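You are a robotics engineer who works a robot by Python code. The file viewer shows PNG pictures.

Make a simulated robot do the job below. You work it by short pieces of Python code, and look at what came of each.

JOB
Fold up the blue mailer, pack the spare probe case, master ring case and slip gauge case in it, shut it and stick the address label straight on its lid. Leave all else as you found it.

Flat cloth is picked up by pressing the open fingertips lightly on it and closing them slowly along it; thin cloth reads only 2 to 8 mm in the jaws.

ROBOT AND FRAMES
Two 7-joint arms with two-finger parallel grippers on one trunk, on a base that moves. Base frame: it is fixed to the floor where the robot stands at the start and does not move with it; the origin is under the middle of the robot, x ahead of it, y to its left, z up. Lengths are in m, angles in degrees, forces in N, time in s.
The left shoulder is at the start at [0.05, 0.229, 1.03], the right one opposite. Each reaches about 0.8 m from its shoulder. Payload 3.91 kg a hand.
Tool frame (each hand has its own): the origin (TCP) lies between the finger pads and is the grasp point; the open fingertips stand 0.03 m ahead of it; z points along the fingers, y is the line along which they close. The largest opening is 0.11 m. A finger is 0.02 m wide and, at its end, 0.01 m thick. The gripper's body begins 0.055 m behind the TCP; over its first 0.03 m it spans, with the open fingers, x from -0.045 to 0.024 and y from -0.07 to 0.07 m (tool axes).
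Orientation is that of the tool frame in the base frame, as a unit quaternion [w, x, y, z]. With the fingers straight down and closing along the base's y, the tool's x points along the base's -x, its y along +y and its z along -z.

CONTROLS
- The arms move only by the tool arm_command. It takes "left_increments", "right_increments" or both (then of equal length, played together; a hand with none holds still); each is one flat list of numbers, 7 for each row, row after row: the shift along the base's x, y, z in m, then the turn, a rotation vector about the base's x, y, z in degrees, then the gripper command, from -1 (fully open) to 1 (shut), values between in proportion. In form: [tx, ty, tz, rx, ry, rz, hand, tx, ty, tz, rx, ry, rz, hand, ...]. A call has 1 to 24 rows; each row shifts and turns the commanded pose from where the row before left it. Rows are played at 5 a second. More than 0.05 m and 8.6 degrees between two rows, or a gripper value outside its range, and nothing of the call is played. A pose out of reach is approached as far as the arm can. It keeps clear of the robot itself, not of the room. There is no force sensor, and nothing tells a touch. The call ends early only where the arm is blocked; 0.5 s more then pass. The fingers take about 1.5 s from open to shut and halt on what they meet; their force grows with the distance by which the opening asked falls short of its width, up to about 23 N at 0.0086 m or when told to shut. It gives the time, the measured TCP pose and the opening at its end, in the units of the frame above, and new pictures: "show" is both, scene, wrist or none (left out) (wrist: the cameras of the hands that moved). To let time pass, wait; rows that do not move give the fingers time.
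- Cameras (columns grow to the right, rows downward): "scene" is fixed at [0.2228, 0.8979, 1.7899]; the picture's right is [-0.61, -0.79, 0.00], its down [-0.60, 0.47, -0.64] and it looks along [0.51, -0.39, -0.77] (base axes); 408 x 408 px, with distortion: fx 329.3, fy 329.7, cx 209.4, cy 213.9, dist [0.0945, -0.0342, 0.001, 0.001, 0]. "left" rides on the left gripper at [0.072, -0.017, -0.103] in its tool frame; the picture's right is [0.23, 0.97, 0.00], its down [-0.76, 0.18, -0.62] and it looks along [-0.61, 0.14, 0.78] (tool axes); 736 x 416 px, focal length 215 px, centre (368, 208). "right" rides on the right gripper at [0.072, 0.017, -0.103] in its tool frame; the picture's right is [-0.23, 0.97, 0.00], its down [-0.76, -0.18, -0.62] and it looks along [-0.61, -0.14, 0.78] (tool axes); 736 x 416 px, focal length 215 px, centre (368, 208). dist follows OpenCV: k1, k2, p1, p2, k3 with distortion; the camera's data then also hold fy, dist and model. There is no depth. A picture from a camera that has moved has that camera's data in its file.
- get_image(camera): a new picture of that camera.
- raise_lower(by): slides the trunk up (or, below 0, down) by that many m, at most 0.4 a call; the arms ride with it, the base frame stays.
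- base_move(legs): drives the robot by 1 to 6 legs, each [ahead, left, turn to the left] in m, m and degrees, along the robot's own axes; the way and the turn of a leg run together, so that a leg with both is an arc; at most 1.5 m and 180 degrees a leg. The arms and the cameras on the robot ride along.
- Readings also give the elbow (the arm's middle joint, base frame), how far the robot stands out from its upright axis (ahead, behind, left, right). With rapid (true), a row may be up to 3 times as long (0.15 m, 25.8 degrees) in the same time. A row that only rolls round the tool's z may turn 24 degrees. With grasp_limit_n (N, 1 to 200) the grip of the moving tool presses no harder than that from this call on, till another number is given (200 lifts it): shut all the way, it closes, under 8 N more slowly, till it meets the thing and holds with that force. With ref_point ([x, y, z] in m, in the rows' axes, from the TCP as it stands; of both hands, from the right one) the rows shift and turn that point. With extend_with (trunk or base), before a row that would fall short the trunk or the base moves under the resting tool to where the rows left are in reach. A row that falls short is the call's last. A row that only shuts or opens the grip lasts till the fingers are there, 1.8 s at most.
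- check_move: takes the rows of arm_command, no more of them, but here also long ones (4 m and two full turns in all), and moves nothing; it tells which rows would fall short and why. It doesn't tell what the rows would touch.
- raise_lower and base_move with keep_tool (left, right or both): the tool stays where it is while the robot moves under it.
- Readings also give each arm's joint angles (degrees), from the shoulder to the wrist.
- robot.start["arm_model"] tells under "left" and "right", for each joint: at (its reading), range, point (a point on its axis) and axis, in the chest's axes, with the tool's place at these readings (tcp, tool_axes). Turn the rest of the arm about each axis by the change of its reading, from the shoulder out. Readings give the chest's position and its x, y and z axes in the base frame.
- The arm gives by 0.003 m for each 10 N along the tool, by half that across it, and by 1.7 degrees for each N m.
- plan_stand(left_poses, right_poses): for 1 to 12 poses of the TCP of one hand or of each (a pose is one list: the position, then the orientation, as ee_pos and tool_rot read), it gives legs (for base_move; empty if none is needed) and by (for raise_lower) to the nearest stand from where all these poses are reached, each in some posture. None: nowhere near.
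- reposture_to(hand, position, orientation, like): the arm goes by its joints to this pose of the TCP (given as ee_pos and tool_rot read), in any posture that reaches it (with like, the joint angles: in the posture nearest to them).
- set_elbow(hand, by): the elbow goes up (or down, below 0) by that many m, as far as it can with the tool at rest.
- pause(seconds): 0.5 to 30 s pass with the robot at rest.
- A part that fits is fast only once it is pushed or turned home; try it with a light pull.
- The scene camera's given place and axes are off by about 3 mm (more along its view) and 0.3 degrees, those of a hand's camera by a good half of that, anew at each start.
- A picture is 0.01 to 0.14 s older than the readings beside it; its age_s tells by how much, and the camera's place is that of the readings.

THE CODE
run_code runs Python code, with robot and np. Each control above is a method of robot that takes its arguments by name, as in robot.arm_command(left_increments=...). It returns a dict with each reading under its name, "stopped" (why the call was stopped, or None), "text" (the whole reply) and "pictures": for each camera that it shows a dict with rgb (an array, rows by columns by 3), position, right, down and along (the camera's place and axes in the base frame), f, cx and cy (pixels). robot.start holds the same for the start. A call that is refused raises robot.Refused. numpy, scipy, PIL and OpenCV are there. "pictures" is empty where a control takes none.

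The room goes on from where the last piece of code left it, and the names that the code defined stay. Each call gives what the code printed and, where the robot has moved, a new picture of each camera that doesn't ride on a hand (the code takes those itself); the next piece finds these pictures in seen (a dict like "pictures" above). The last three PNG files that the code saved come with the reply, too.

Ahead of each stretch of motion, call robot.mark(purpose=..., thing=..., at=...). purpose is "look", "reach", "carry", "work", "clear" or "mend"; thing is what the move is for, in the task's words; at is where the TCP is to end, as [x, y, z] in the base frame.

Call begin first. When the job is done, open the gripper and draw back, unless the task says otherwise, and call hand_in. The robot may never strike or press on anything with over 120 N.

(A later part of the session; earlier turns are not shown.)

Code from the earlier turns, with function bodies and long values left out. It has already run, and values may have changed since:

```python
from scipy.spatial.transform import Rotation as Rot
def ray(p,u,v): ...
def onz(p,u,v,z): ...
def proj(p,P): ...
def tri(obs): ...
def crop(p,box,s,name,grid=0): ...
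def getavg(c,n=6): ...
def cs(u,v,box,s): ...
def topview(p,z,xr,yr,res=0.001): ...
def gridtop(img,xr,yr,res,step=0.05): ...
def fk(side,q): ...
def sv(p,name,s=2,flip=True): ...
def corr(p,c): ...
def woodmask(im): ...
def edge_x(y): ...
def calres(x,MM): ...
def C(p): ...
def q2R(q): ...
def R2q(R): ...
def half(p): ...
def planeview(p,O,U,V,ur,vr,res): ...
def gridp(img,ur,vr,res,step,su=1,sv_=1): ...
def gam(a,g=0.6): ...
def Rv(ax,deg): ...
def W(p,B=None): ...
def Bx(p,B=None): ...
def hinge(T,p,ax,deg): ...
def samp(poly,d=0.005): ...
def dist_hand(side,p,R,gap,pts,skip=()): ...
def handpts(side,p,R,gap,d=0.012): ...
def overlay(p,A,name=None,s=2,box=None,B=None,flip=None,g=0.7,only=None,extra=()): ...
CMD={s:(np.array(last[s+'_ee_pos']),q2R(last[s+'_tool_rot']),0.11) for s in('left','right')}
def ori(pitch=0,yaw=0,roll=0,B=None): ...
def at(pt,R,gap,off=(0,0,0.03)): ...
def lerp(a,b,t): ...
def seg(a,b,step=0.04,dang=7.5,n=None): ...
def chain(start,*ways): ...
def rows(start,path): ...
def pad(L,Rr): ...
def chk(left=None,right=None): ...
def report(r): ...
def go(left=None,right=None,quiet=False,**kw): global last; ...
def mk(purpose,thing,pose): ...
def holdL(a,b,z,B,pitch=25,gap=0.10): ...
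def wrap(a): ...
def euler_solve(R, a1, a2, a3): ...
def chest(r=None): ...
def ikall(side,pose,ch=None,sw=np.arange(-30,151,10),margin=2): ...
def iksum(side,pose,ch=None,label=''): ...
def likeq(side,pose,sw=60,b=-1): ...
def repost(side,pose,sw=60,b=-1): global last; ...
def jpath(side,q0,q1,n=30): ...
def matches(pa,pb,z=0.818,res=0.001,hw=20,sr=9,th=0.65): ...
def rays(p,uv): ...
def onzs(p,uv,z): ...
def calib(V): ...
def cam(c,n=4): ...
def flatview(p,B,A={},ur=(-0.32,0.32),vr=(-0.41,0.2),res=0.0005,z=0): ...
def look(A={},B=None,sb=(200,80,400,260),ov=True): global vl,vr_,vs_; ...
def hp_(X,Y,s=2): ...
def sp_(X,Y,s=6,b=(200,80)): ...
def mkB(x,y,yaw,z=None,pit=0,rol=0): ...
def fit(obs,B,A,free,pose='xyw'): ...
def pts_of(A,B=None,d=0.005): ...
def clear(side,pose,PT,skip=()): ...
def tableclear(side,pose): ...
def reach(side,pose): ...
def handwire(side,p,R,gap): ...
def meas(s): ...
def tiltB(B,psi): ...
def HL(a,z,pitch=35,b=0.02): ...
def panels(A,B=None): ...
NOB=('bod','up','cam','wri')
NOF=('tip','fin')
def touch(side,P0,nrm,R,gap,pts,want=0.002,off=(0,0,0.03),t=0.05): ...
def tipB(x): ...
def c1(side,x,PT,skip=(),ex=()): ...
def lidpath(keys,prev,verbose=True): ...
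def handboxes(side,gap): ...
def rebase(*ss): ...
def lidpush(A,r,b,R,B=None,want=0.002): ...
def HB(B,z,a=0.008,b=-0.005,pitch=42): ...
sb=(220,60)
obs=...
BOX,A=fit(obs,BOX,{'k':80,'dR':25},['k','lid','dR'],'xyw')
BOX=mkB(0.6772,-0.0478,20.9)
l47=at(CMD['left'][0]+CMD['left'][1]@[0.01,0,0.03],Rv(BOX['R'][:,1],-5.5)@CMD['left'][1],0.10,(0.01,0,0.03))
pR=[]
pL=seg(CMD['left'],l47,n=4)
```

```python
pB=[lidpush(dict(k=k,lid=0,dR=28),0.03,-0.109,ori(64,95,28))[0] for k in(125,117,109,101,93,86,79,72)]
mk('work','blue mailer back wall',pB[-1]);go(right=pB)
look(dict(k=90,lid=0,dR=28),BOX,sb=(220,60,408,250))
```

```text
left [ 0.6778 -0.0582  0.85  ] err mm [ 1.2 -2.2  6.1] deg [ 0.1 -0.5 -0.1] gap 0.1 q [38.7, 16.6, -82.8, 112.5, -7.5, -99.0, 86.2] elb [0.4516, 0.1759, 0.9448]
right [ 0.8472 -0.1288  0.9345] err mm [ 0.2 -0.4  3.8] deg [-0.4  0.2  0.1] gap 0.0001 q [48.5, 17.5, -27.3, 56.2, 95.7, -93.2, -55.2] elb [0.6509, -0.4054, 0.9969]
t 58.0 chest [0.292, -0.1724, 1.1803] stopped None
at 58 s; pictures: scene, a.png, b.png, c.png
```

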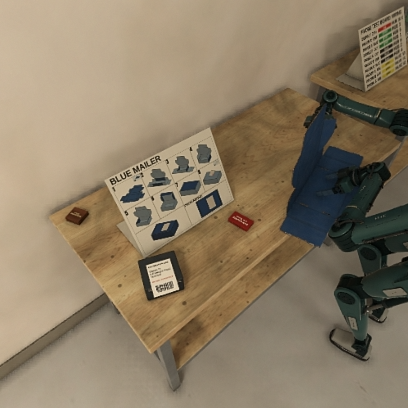

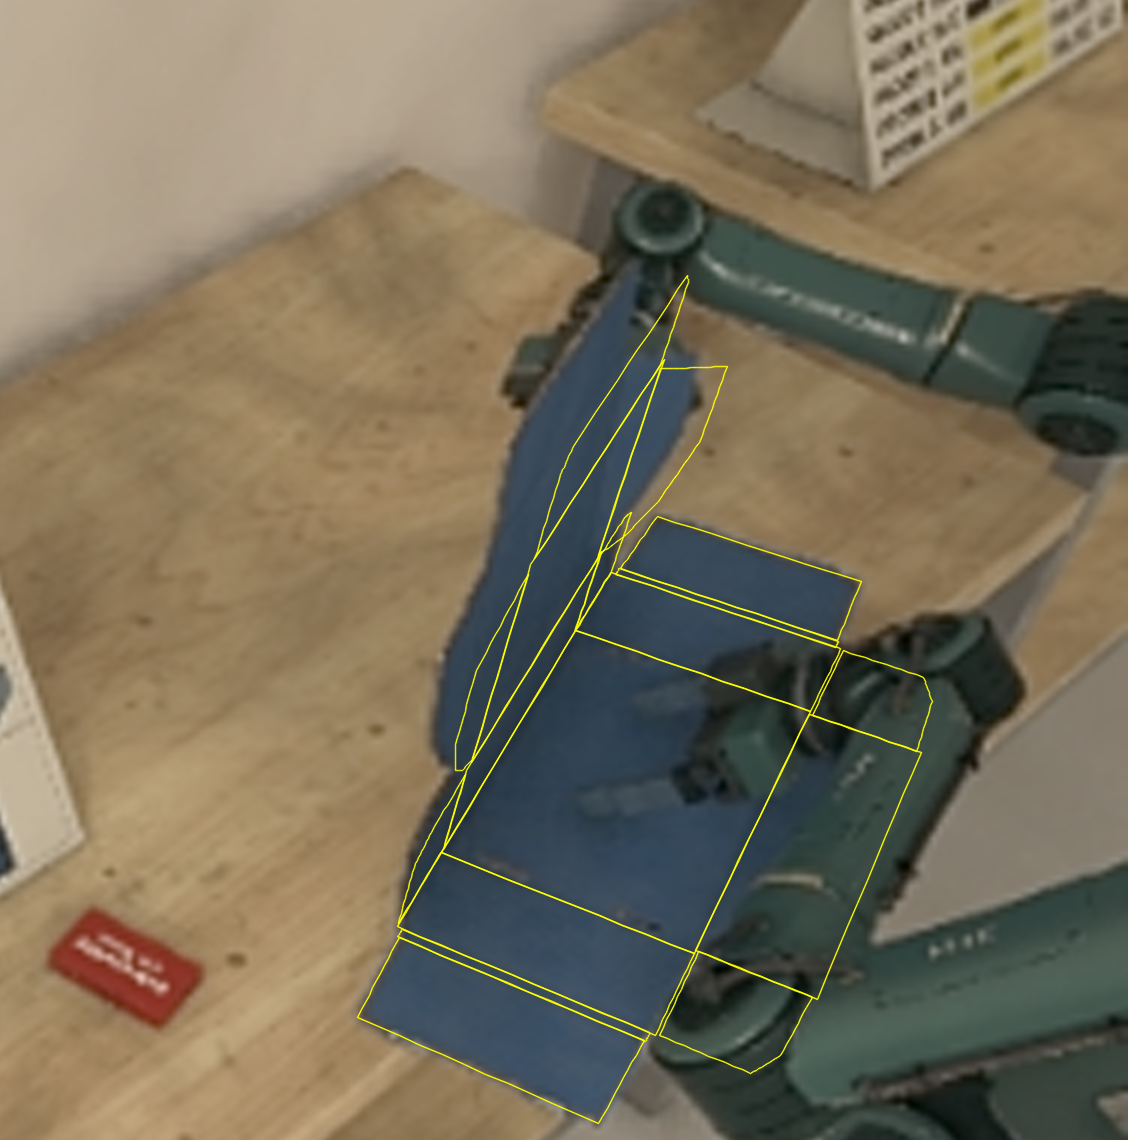

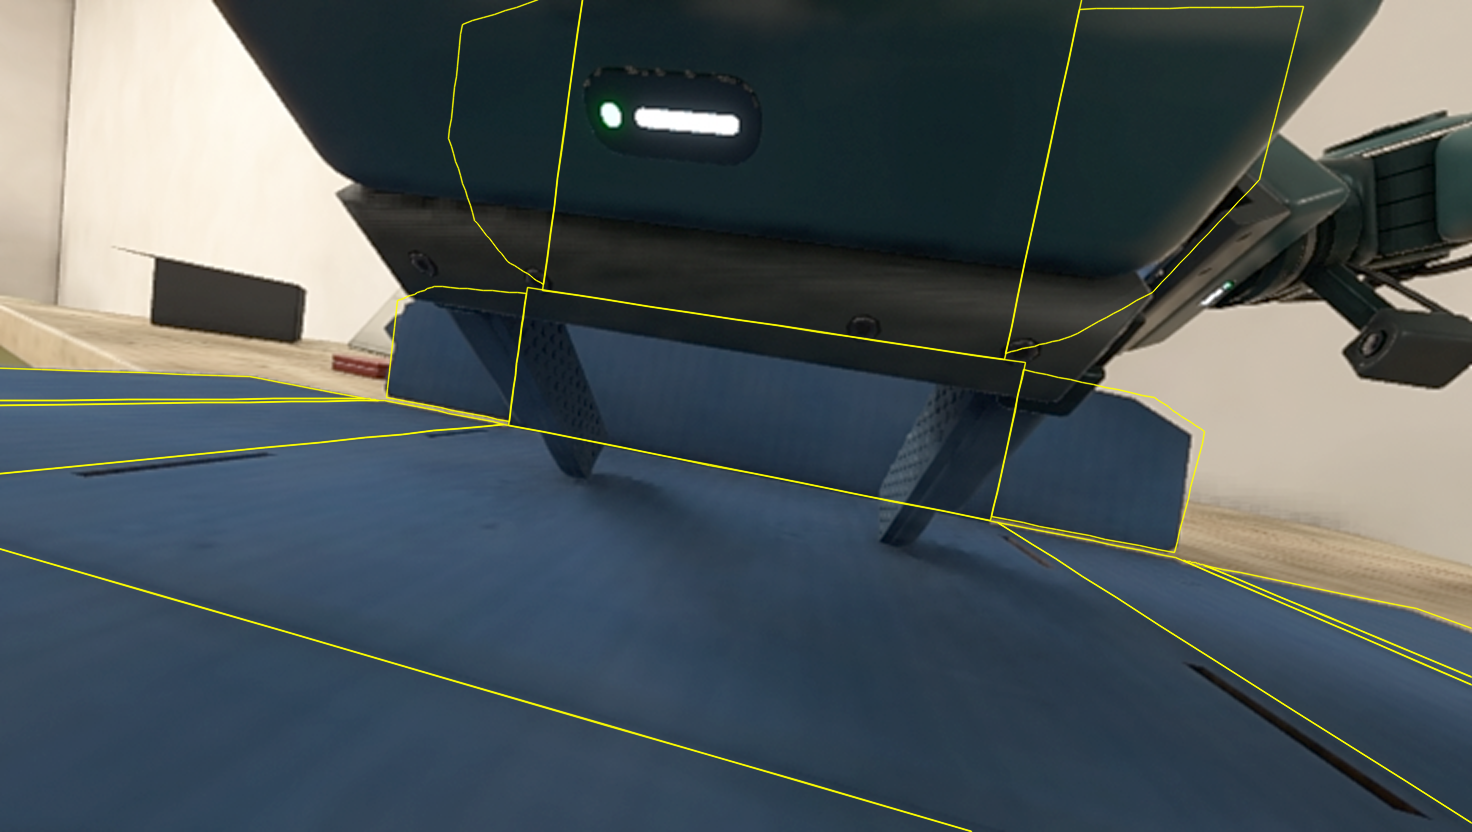

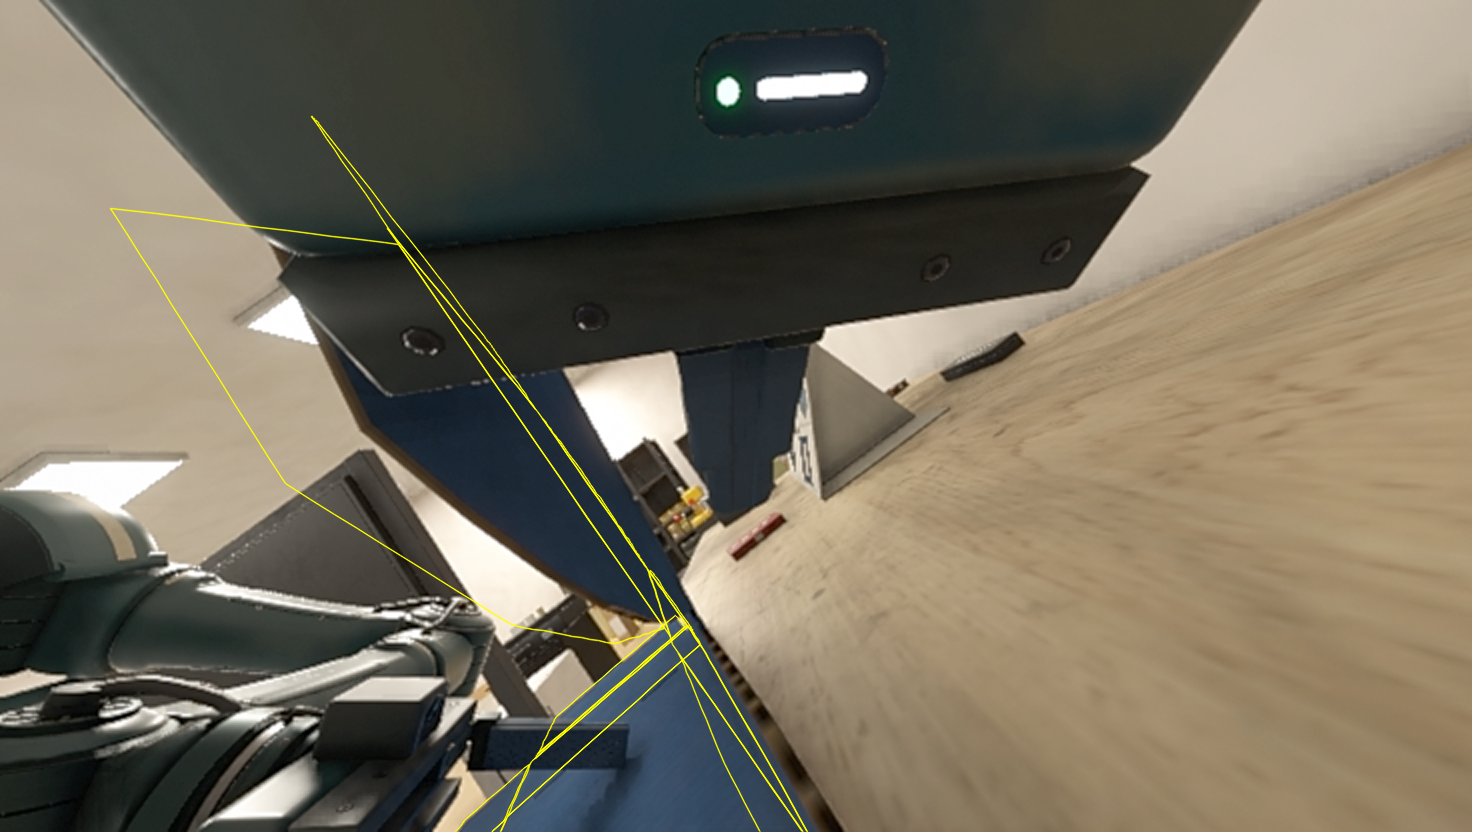

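```python
FLAT=panels({}, {'c':np.zeros(3),'R':np.eye(3)})
def ptrans(A,n,B=None):
    P=panels(A,B)[n];F=FLAT[n];r,_=Rot.align_vectors(P-P.mean(0),F-F.mean(0));R=r.as_matrix();return R,P.mean(0)-R@F.mean(0)
def push(side,A,n,ab,R,gap=0,also=(),B=None,want=0.002,sign=-1,off=(0,0,0.03),t=0.035):
    Rp,tp=ptrans(A,n,B);PP=panels(A,B)
    return touch(side,Rp@[ab[0],ab[1],0]+tp,sign*Rp[:,2],R,gap,np.vstack([samp(PP[m],0.003) for m in(n,)+tuple(also)]),want,off,t)
def hands(l,r): return dist_hand('left',*l,handpts('right',*r))
def show(side,x,A,tag='',other=None,ex=(),B=None):
    PT=pts_of(A,B,0.007);o=other or CMD['left' if side=='right' else 'right'];h=hands(x,o) if side=='left' else hands(o,x)
    print(tag,tipB(x),'g%.3f'%x[2],'| fing',c1(side,x,PT,NOB,ex),'| body',c1(side,x,PT,NOF),'| rch %.2f tbl %.3f hand %.3f'%(reach(side,x),tableclear(side,x),h[0]))
A=dict(k=84,lid=-1,dR=29)
pR=[];ph=[0,12,24,36,48,60,72,84,96,108,118,126,133,138]
ear=[]
for f in ph:
    AA={**A,'kR':f,'k':84+3*np.sin(np.radians(min(2*f,180)))};x,part=push('right',AA,'kR',(0.0825+0.036,-0.123-0.058),ori(58,97-f*0.3,10));ear.append(x);show('right',x,AA,str(f),ex=('kR',))
x0=(ear[0][0]+W([0.012,0,0])-W([0,0,0]),ear[0][1],0)
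appr=chain(CMD['right'],(at(W([0.125,-0.165,0.075]),ori(60,96,18),0),0.025),(x0,0.02))
for x in appr: show('right',x,A,'app')
pR=appr+ear;chk(right=pR);print(len(pR))
```

```text
0 [ 0.098 -0.181  0.035] g0.000 | fing oR:tip+ 28 | body iR:cam 52 | rch 0.56 tbl 0.017 hand 0.131
12 [ 0.085 -0.182  0.036] g0.000 | fing oR:tip- 28 | body iR:cam 52 | rch 0.54 tbl 0.019 hand 0.127
24 [ 0.073 -0.181  0.037] g0.000 | fing oR:tip- 27 | body iR:cam 50 | rch 0.52 tbl 0.020 hand 0.121
36 [ 0.061 -0.177  0.037] g0.000 | fing oR:tip- 28 | body iR:cam 44 | rch 0.50 tbl 0.020 hand 0.112
48 [ 0.05  -0.171  0.038] g0.000 | fing oR:tip- 28 | body iR:cam 36 | rch 0.47 tbl 0.021 hand 0.101
60 [ 0.041 -0.162  0.039] g0.000 | fing oR:tip- 29 | body iR:cam 29 | rch 0.45 tbl 0.021 hand 0.090
72 [ 0.034 -0.152  0.04 ] g0.000 | fing oR:tip- 30 | body iR:cam 24 | rch 0.43 tbl 0.023 hand 0.079
84 [ 0.03  -0.14   0.041] g0.000 | fing oR:tip- 31 | body iR:cam 22 | rch 0.42 tbl 0.024 hand 0.067
96 [ 0.028 -0.127  0.042] g0.000 | fing oR:tip- 32 | body iR:cam 23 | rch 0.40 tbl 0.025 hand 0.054
108 [ 0.029 -0.113  0.042] g0.000 | fing base:tip- 32 | body iR:cam 23 | rch 0.39 tbl 0.025 hand 0.043
118 [ 0.032 -0.103  0.042] g0.000 | fing base:tip- 32 | body iR:cam 22 | rch 0.38 tbl 0.024 hand 0.033
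126 [ 0.036 -0.094  0.041] g0.000 | fing base:tip- 31 | body iR:cam 22 | rch 0.38 tbl 0.024 hand 0.029
133 [ 0.039 -0.089  0.041] g0.000 | fing base:tip- 31 | body sR:cam 22 | rch 0.38 tbl 0.024 hand 0.026
138 [ 0.042 -0.085  0.041] g0.000 | fing base:tip- 31 | body oR:cam 21 | rch 0.37 tbl 0.023 hand 0.022
app [ 0.127 -0.128  0.088] g0.000 | fing k:tip+ 27 | body dR:body 15 | rch 0.56 tbl 0.064 hand 0.133
app [ 0.126 -0.146  0.081] g0.000 | fing kR:tip+ 25 | body dR:body 32 | rch 0.57 tbl 0.059 hand 0.139
app [ 0.125 -0.165  0.075] g0.000 | fing kR:tip+ 23 | body dR:body 51 | rch 0.57 tbl 0.055 hand 0.148
app [ 0.12  -0.17   0.062] g0.000 | fing kR:tip+ 20 | body dR:body 58 | rch 0.57 tbl 0.042 hand 0.144
app [ 0.115 -0.176  0.048] g0.000 | fing kR:fin+ 16 | body iR:cam 56 | rch 0.57 tbl 0.030 hand 0.141
app [ 0.11  -0.181  0.035] g0.000 | fing kR:fin+ 12 | body iR:cam 54 | rch 0.57 tbl 0.017 hand 0.138
every row is in reach
20
at 58 s; pictures: scene
```

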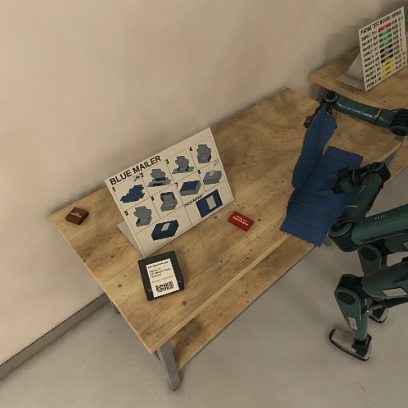

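```python
rebase('right')
appr=chain(CMD['right'],(at(W([0.125,-0.165,0.075]),ori(60,96,18),0),0.025),(x0,0.02))
mk('work','blue mailer back right ear',ear[-1]);go(right=appr+ear+[ear[-1]])
v_ear=(cam('left'),cam('right'))
out=chain(CMD['right'],(at(W([0.015,-0.12,0.045]),ori(58,58,10),0),0.015),(at(W([-0.02,-0.2,0.07]),ori(55,55,5),0),0.03))
mk('clear','blue mailer back right ear',out[-1]);go(right=out)
look({**A,'kR':90},BOX,sb=(220,60,408,250))
overlay(v_ear[0],{**A,'kR':138},'a.png',flip=2)
```

```text
left [ 0.6779 -0.0582  0.85  ] err mm [ 1.3 -2.2  6.1] deg [ 0.1 -0.5 -0.1] gap 0.1 q [38.7, 16.6, -82.8, 112.5, -7.6, -99.0, 86.2] elb [0.4516, 0.1759, 0.9448]
right [ 0.7408 -0.1374  0.8784] err mm [ 0.3  0.2 -1.3] deg [ 0.2 -0.2 -0.1] gap 0.0001 q [9.2, 28.4, -24.2, 111.9, 61.2, -55.7, -24.8] elb [0.4984, -0.4996, 0.9116]
t 62.5 chest [0.292, -0.1726, 1.1805] stopped None
left [ 0.6779 -0.0581  0.85  ] err mm [ 1.3 -2.1  6.1] deg [ 0.1 -0.5 -0.1] gap 0.1 q [38.7, 16.6, -82.8, 112.5, -7.6, -99.0, 86.2] elb [0.4516, 0.1759, 0.9448]
right [ 0.7252 -0.265   0.9076] err mm [ 1.3  0.6 -2.9] deg [ 0.2 -0.3  0.1] gap 0.0001 q [-5.7, 48.7, -6.5, 121.4, 81.5, -55.6, -36.5] elb [0.4595, -0.6052, 0.975]
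t 65.1 chest [0.292, -0.1724, 1.1805] stopped None
at 65 s; pictures: scene, b.png, c.png, a.png
```

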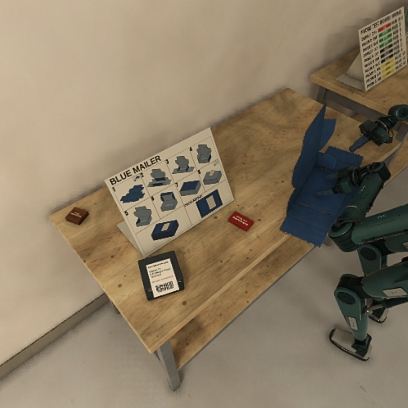

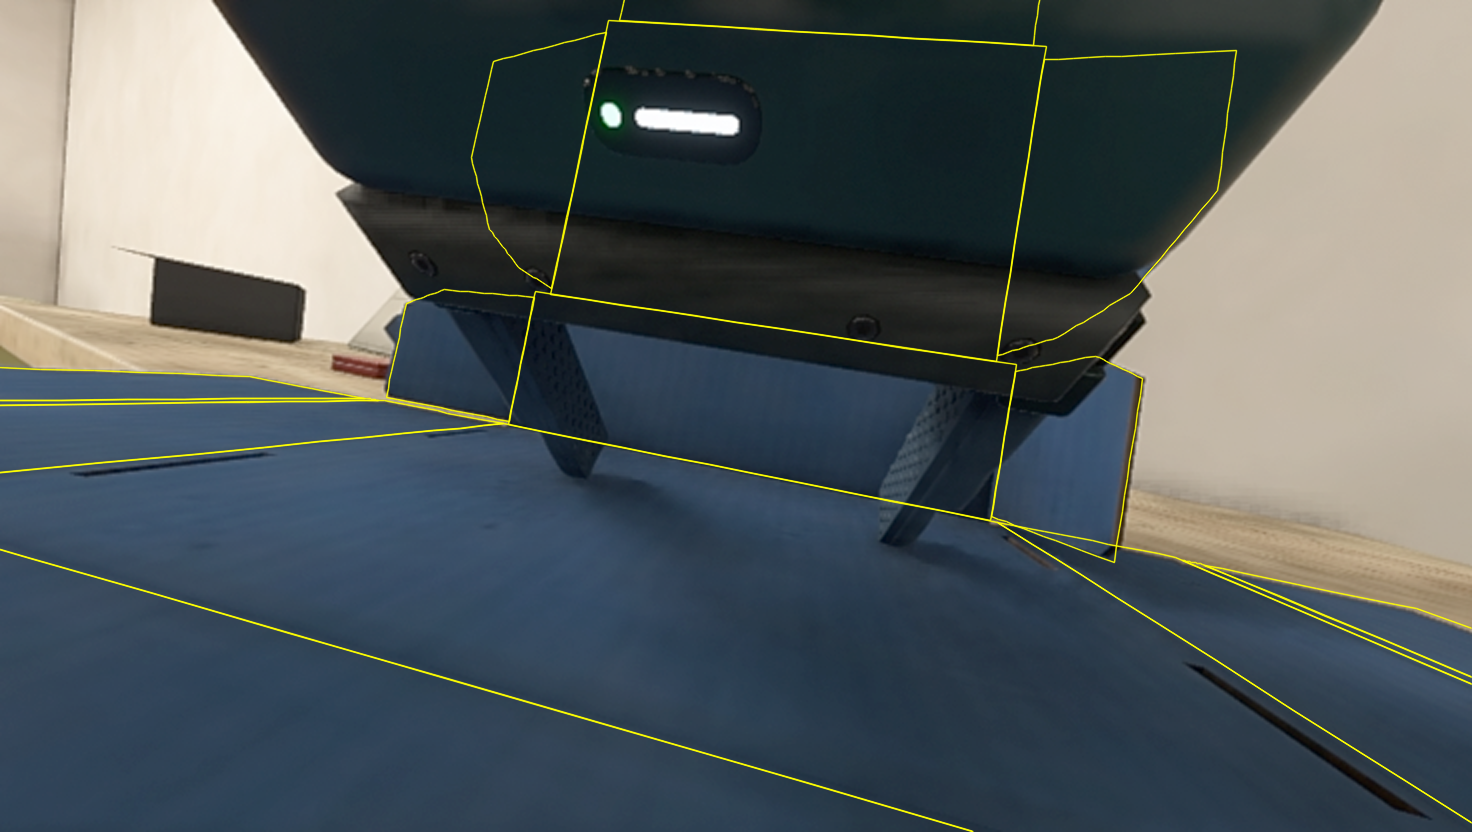

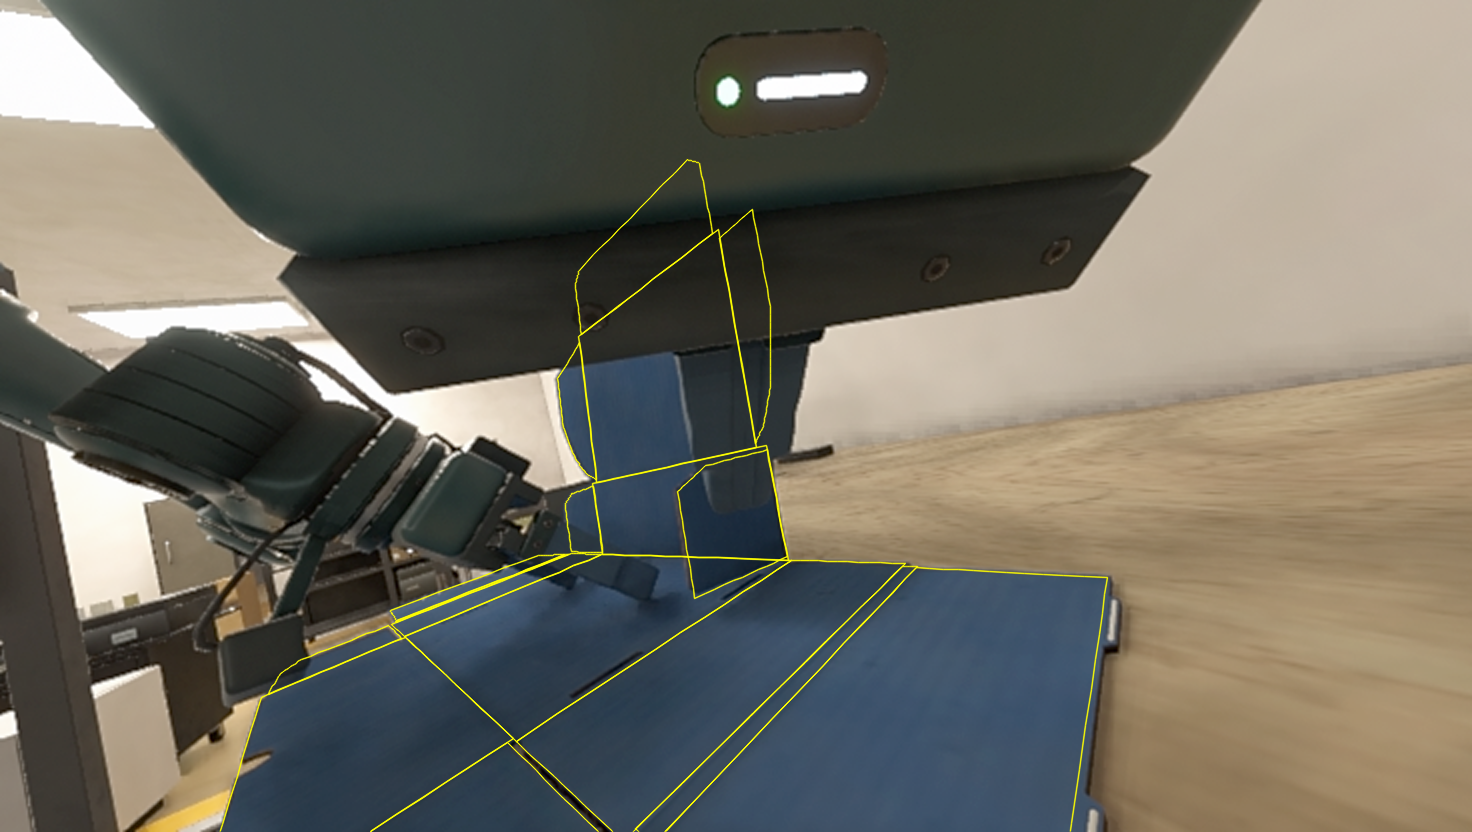

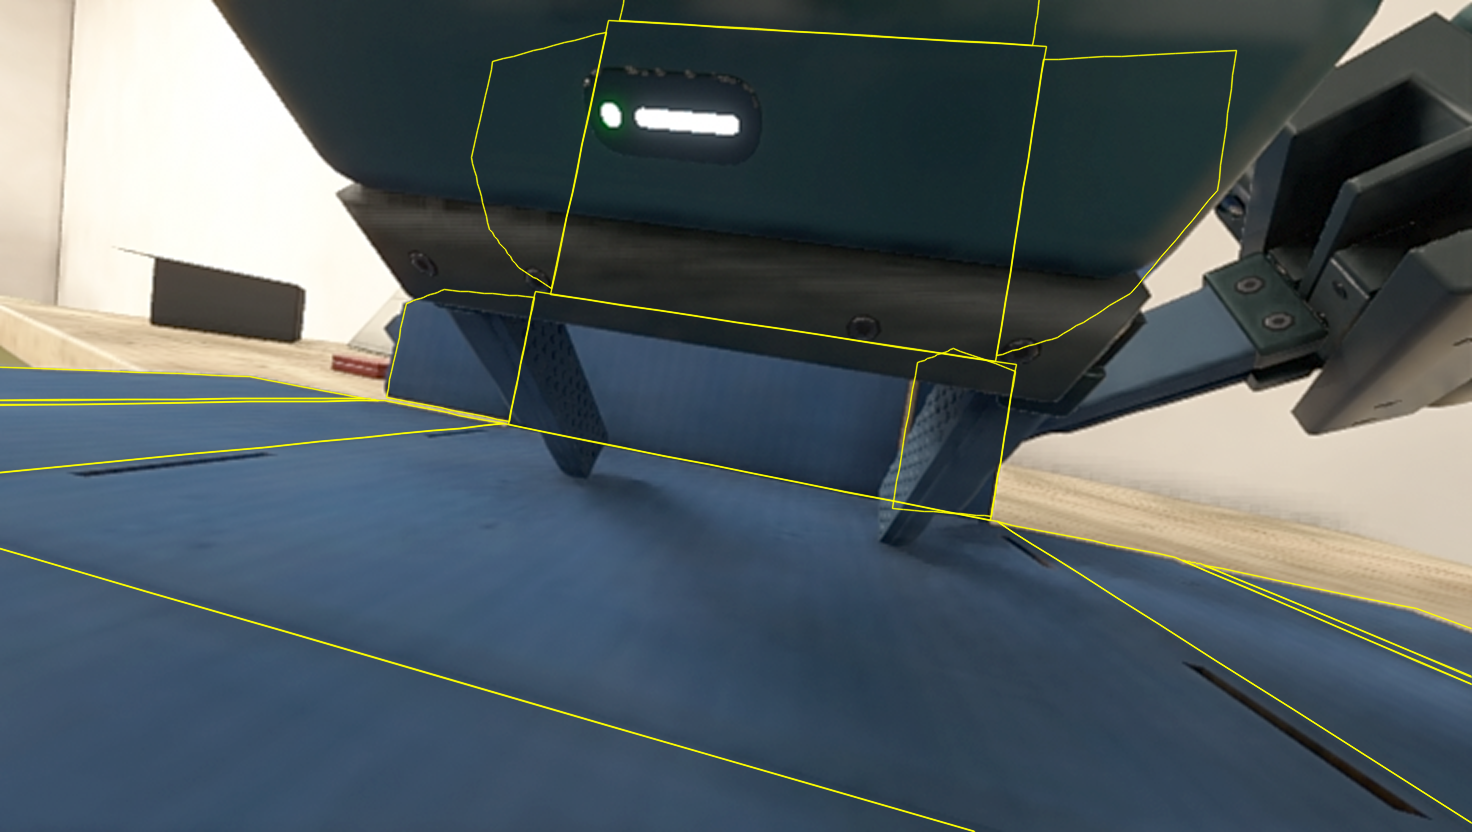

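```python
A={**A,'kR':90}
mk('reach','blue mailer front wall',CMD['left'])
last=robot.base_move(legs=[[-0.045,0.045,-7.0]],keep_tool='left');report(last);print(last['robot x, y, heading'])
rebase('left','right')
def HV(a,b,z,pitch=0,yaw=0,gap=0.07,B=None,roll=0): return at(W([a,b,z],B),ori(pitch,yaw,roll,B=B),gap,(0.01*min(1,pitch/3),0,0.03))
hL=HV(0.022,0.062,0.008)
pL=chain(CMD['left'],(HB(BOX,0.015,pitch=44),0.02),(HV(0.02,0.05,0.02,10),0.03),hL)
for x in pL: show('left',x,A,'L',ex=('base',))
fw=[]
for f in [0,8,18,30,42,54,66,78,90,102,112,122,130,136,139]:
    AA={**A,'f':f};r_=0.060-0.004*min(1,f/60);x,part=push('right',AA,'f',(-0.0825-r_,-0.085),ori(38-8*min(1,f/130),25,0),t=0.05);fw.append(x);show('right',x,AA,str(f)+part,other=hL,ex=('f',))
show('left',hL,{**A,'f':139},ex=('base',))
```

```text
left [ 0.6787 -0.0591  0.8504] err mm [ 2.1 -3.1  6.5] deg [ 0.1 -0.5 -0.7] gap 0.1 q [40.2, 13.9, -78.1, 104.5, -6.0, -98.3, 86.6] elb [0.4499, 0.1773, 0.9501]
right [ 0.6584 -0.2831  0.907 ] err mm [-65.5 -17.5  -3.5] deg [ 0.1 -0.2 -6.8] gap 0.0001 q [-5.7, 48.7, -6.5, 121.4, 81.5, -55.5, -36.4] elb [0.3531, -0.5865, 0.9738]
t 67.0 chest [0.2408, -0.1387, 1.1801] stopped None
[0.2439, -0.139, 7.4]
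L [ 0.015 -0.005  0.022] g0.100 | fing kR:fin- 54 | body f:cam 39 | rch 0.39 tbl 0.017 hand 0.110
L [0.019 0.006 0.021] g0.094 | fing k:tip- 58 | body f:cam 55 | rch 0.39 tbl 0.017 hand 0.123
L [0.022 0.017 0.021] g0.088 | fing k:tip+ 55 | body f:cam 72 | rch 0.39 tbl 0.018 hand 0.138
L [0.025 0.028 0.021] g0.082 | fing oL:tip+ 50 | body lid:bodb 62 | rch 0.40 tbl 0.019 hand 0.153
L [0.027 0.039 0.021] g0.076 | fing oL:tip+ 43 | body lid:bodb 48 | rch 0.41 tbl 0.020 hand 0.168
L [0.03  0.05  0.022] g0.070 | fing oL:tip+ 37 | body lid:bodb 34 | rch 0.42 tbl 0.022 hand 0.184
L [0.026 0.056 0.015] g0.070 | fing oL:tip+ 29 | body lid:bodb 29 | rch 0.43 tbl 0.016 hand 0.190
L [0.022 0.062 0.008] g0.070 | fing oL:tip+ 21 | body lid:bodb 24 | rch 0.44 tbl 0.010 hand 0.196
0fin- [-0.142 -0.085 -0.048] g0.000 | fing fR:fin- 15 | body fR:body 21 | rch 0.29 tbl 0.046 hand 0.151
8fin- [-0.147 -0.085 -0.031] g0.000 | fing fR:fin- 17 | body fR:body 30 | rch 0.28 tbl 0.054 hand 0.145
18fin- [-0.148 -0.085 -0.012] g0.000 | fing fR:fin- 19 | body fR:body 39 | rch 0.26 tbl 0.061 hand 0.139
30fin- [-0.146 -0.085  0.006] g0.000 | fing fR:fin- 20 | body fR:body 45 | rch 0.25 tbl 0.059 hand 0.132
42tip- [-0.138 -0.085  0.024] g0.000 | fing fR:fin- 21 | body fR:body 50 | rch 0.25 tbl 0.052 hand 0.123
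54tip- [-0.129 -0.085  0.036] g0.000 | fing fR:fin- 22 | body fR:body 54 | rch 0.25 tbl 0.044 hand 0.115
66tip- [-0.119 -0.085  0.045] g0.000 | fing fR:fin- 24 | body fR:body 57 | rch 0.25 tbl 0.045 hand 0.108
78tip- [-0.108 -0.085  0.052] g0.000 | fing fR:fin- 27 | body fR:body 60 | rch 0.26 tbl 0.048 hand 0.101
90tip- [-0.096 -0.085  0.056] g0.000 | fing fR:fin- 30 | body fR:body 64 | rch 0.27 tbl 0.053 hand 0.093
102tip- [-0.083 -0.085  0.057] g0.000 | fing fR:tip- 29 | body fR:body 67 | rch 0.28 tbl 0.054 hand 0.082
112tip- [-0.072 -0.085  0.056] g0.000 | fing fR:tip- 28 | body fR:body 69 | rch 0.29 tbl 0.053 hand 0.073
122tip- [-0.061 -0.085  0.052] g0.000 | fing fR:tip- 27 | body fR:body 70 | rch 0.31 tbl 0.049 hand 0.065
130tip- [-0.053 -0.085  0.048] g0.000 | fing fR:tip- 26 | body fR:body 71 | rch 0.32 tbl 0.045 hand 0.060
136tip- [-0.047 -0.085  0.044] g0.000 | fing fR:tip- 26 | body fR:body 71 | rch 0.32 tbl 0.041 hand 0.058
139tip- [-0.044 -0.085  0.041] g0.000 | fing fR:tip- 26 | body fR:body 71 | rch 0.33 tbl 0.038 hand 0.057
 [0.022 0.062 0.008] g0.070 | fing oL:tip+ 21 | body lid:bodb 24 | rch 0.44 tbl 0.010 hand 0.196
at 67 s; pictures: scene
```

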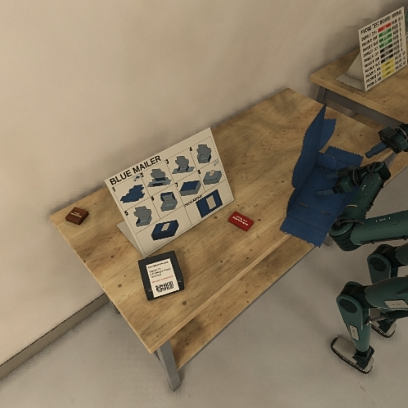

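```python
R0=fw[0][1]
s0_=(fw[0][0]+W([-0.006,0,-0.004])-W([0,0,0]),R0,0)
appr=chain(CMD['right'],at(W([-0.17,-0.15,0.035]),ori(42,35,0),0),(at(W([-0.178,-0.10,-0.02]),ori(40,28,0),0),0.03),(at(W([-0.168,-0.088,-0.05]),R0,0),0.02),(s0_,0.02))
for x in appr: show('right',x,A,'app',other=pL[2])
hP=HV(0.022,0.062,-0.006)
pL2=pL+seg(hL,hP,0.005)
chk(pL2,appr+fw)
```

```text
app [-0.113 -0.18   0.056] g0.000 | fing fR:tip- 48 | body iR:body 101 | rch 0.30 tbl 0.050 hand 0.135
app [-0.141 -0.165  0.045] g0.000 | fing fR:tip- 38 | body fR:body 104 | rch 0.26 tbl 0.040 hand 0.134
app [-0.17  -0.15   0.035] g0.000 | fing fR:tip- 35 | body fR:body 110 | rch 0.23 tbl 0.063 hand 0.130
app [-0.173 -0.133  0.017] g0.000 | fing fR:tip- 23 | body fR:body 93 | rch 0.23 tbl 0.071 hand 0.118
app [-0.175 -0.117 -0.002] g0.000 | fing f:tip- 9 | body fR:body 78 | rch 0.24 tbl 0.072 hand 0.105
app [-0.178 -0.1   -0.02 ] g0.000 | fing f:tip- 17 | body fR:body 64 | rch 0.25 tbl 0.074 hand 0.098
app [-0.173 -0.094 -0.035] g0.000 | fing f:fin- 21 | body fR:body 50 | rch 0.27 tbl 0.071 hand 0.095
app [-0.168 -0.088 -0.05 ] g0.000 | fing f:fin- 24 | body fR:body 36 | rch 0.28 tbl 0.069 hand 0.092
app [-0.149 -0.085 -0.052] g0.000 | fing f:fin- 9 | body fR:body 22 | rch 0.29 tbl 0.052 hand 0.077
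every row is in reach
at 67 s; pictures: scene
```

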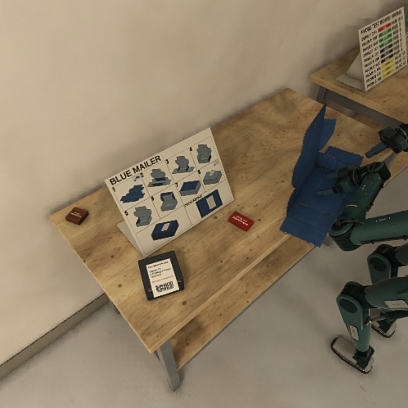

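```python
mk('reach','blue mailer front wall',s0_);go(pL2,appr)
mk('work','blue mailer front wall',fw[-1]);go(right=fw+[fw[-1]])
v_f=cam('left')
out=chain(CMD['right'],(at(W([-0.075,-0.088,0.062]),ori(30,25,0),0),0.015),(at(W([-0.115,-0.10,0.062]),ori(30,25,0),0),0.02),(at(W([-0.125,-0.175,0.045]),ori(32,25,0),0),0.03))
mk('reach','blue mailer front right ear',out[-1]);go(right=out)
A={**A,'f':90}
look(A,BOX,sb=(220,60,408,250))
```

```text
left [0.6764 0.0172 0.8531] err mm [ 0.8 -0.8  5.8] deg [-0.1 -0.4  0.3] gap 0.0703 q [45.8, 21.6, -55.5, 94.2, 49.1, -103.8, 68.0] elb [0.4636, 0.2237, 0.9804]
right [ 0.559  -0.1925  0.797 ] err mm [3.1 0.9 2. ] deg [-0.3 -0.1 -0.1] gap 0.0001 q [-19.0, 22.7, -27.6, 130.4, 11.2, -64.7, -2.2] elb [0.2626, -0.4812, 0.8968]
t 69.5 chest [0.2404, -0.1387, 1.1798] stopped None
left [0.6779 0.0206 0.8541] err mm [2.3 2.6 6.8] deg [ 0.2 -0.4  0.4] gap 0.0703 q [45.8, 21.6, -55.5, 93.9, 49.0, -103.6, 67.8] elb [0.4645, 0.2224, 0.9813]
right [ 0.656  -0.1525  0.8952] err mm [0.2 1.2 4.7] deg [ 0.1 -0.7  0.1] gap 0.0001 q [12.9, 10.0, -27.7, 123.4, 19.0, -98.5, -0.5] elb [0.413, -0.3925, 0.886]
t 72.8 chest [0.2403, -0.1383, 1.1801] stopped None
left [0.6779 0.0206 0.8541] err mm [2.3 2.6 6.8] deg [ 0.2 -0.4  0.3] gap 0.0703 q [45.8, 21.6, -55.5, 93.9, 49.0, -103.7, 67.8] elb [0.4622, 0.2229, 0.9856]
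right [ 0.6129 -0.2679  0.8949] err mm [ 1.1 -0.6  1.2] deg [ 0.   0.  -0.2] gap 0.0001 q [-5.4, 24.5, -8.2, 138.2, 33.6, -93.4, -7.5] elb [0.3317, -0.4819, 0.8965]
t 75.2 chest [0.2407, -0.1383, 1.1803] stopped None
at 75 s; pictures: scene, a.png, b.png, c.png
```

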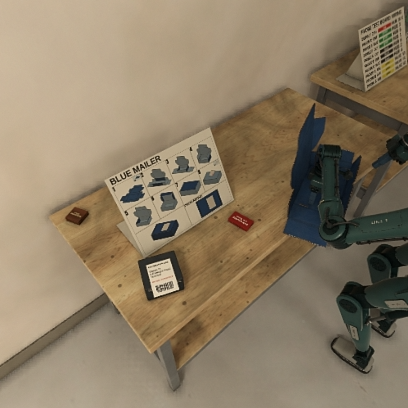

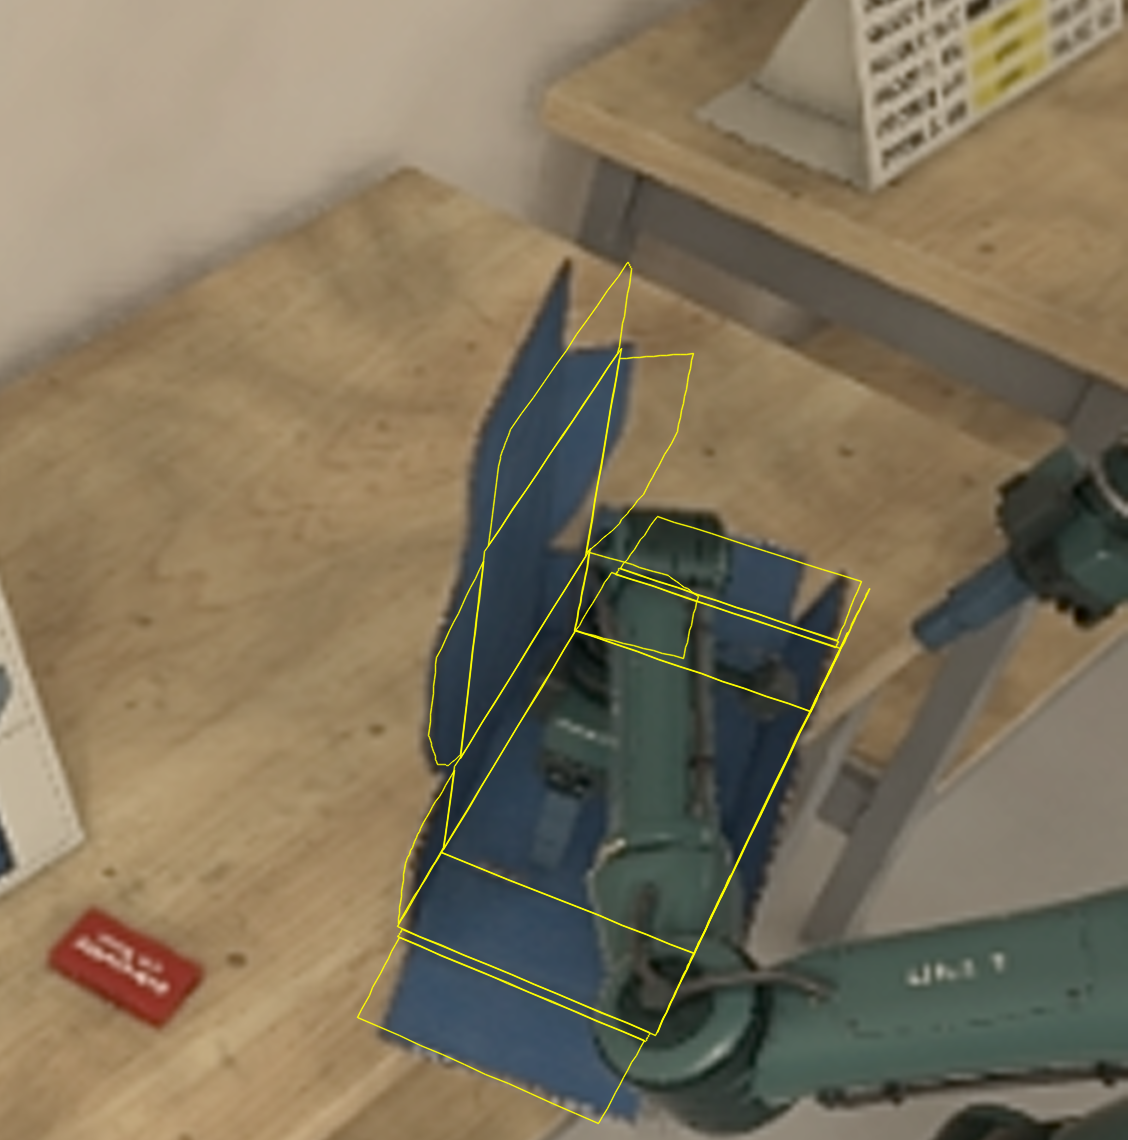

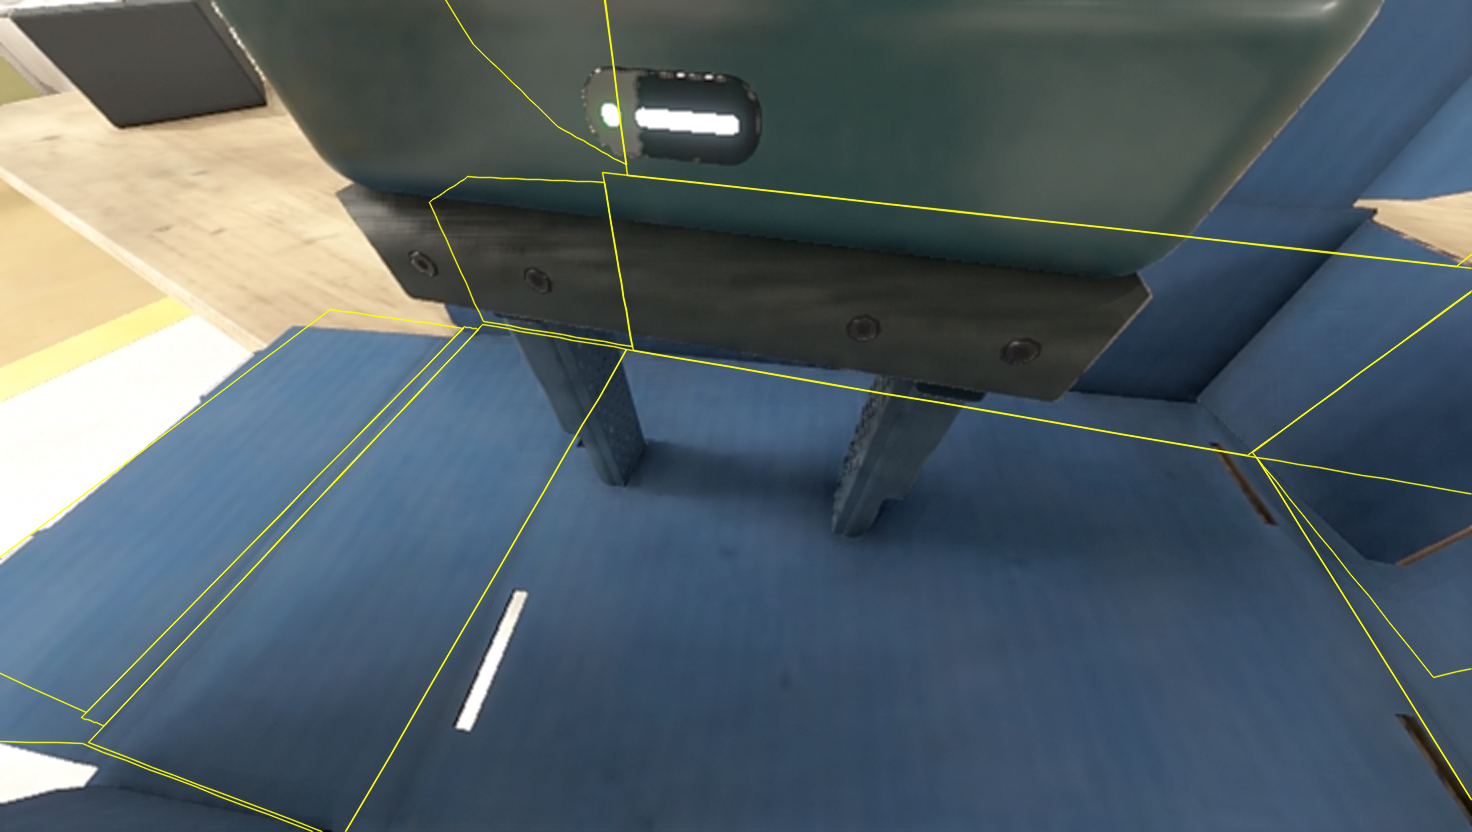

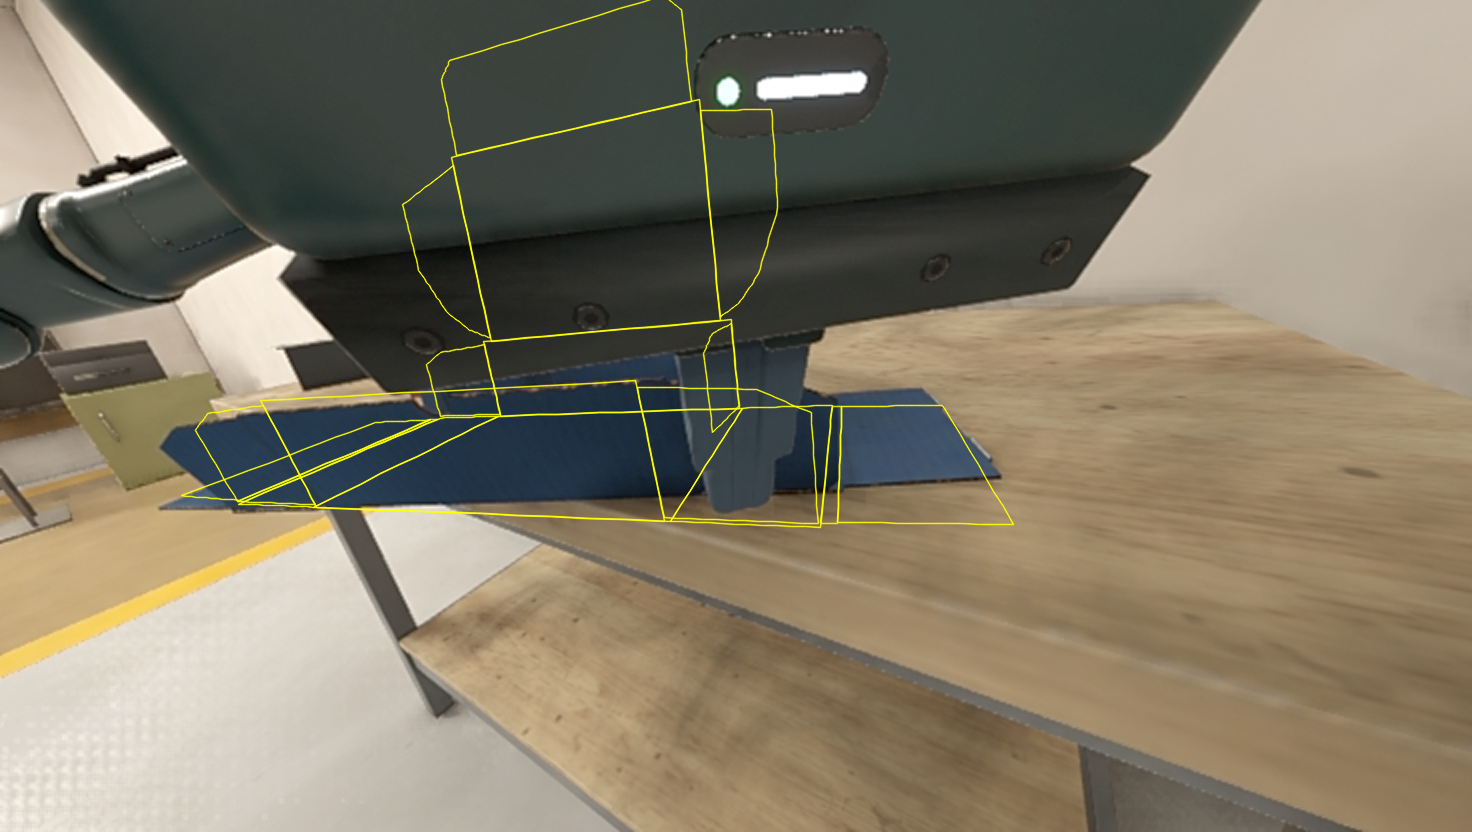

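```python
look(ov=False,sb=(220,60,408,250))
overlay(v_f,None,'a.png',flip=2)
```

```text
at 75 s; pictures: b.png, c.png, a.png
```

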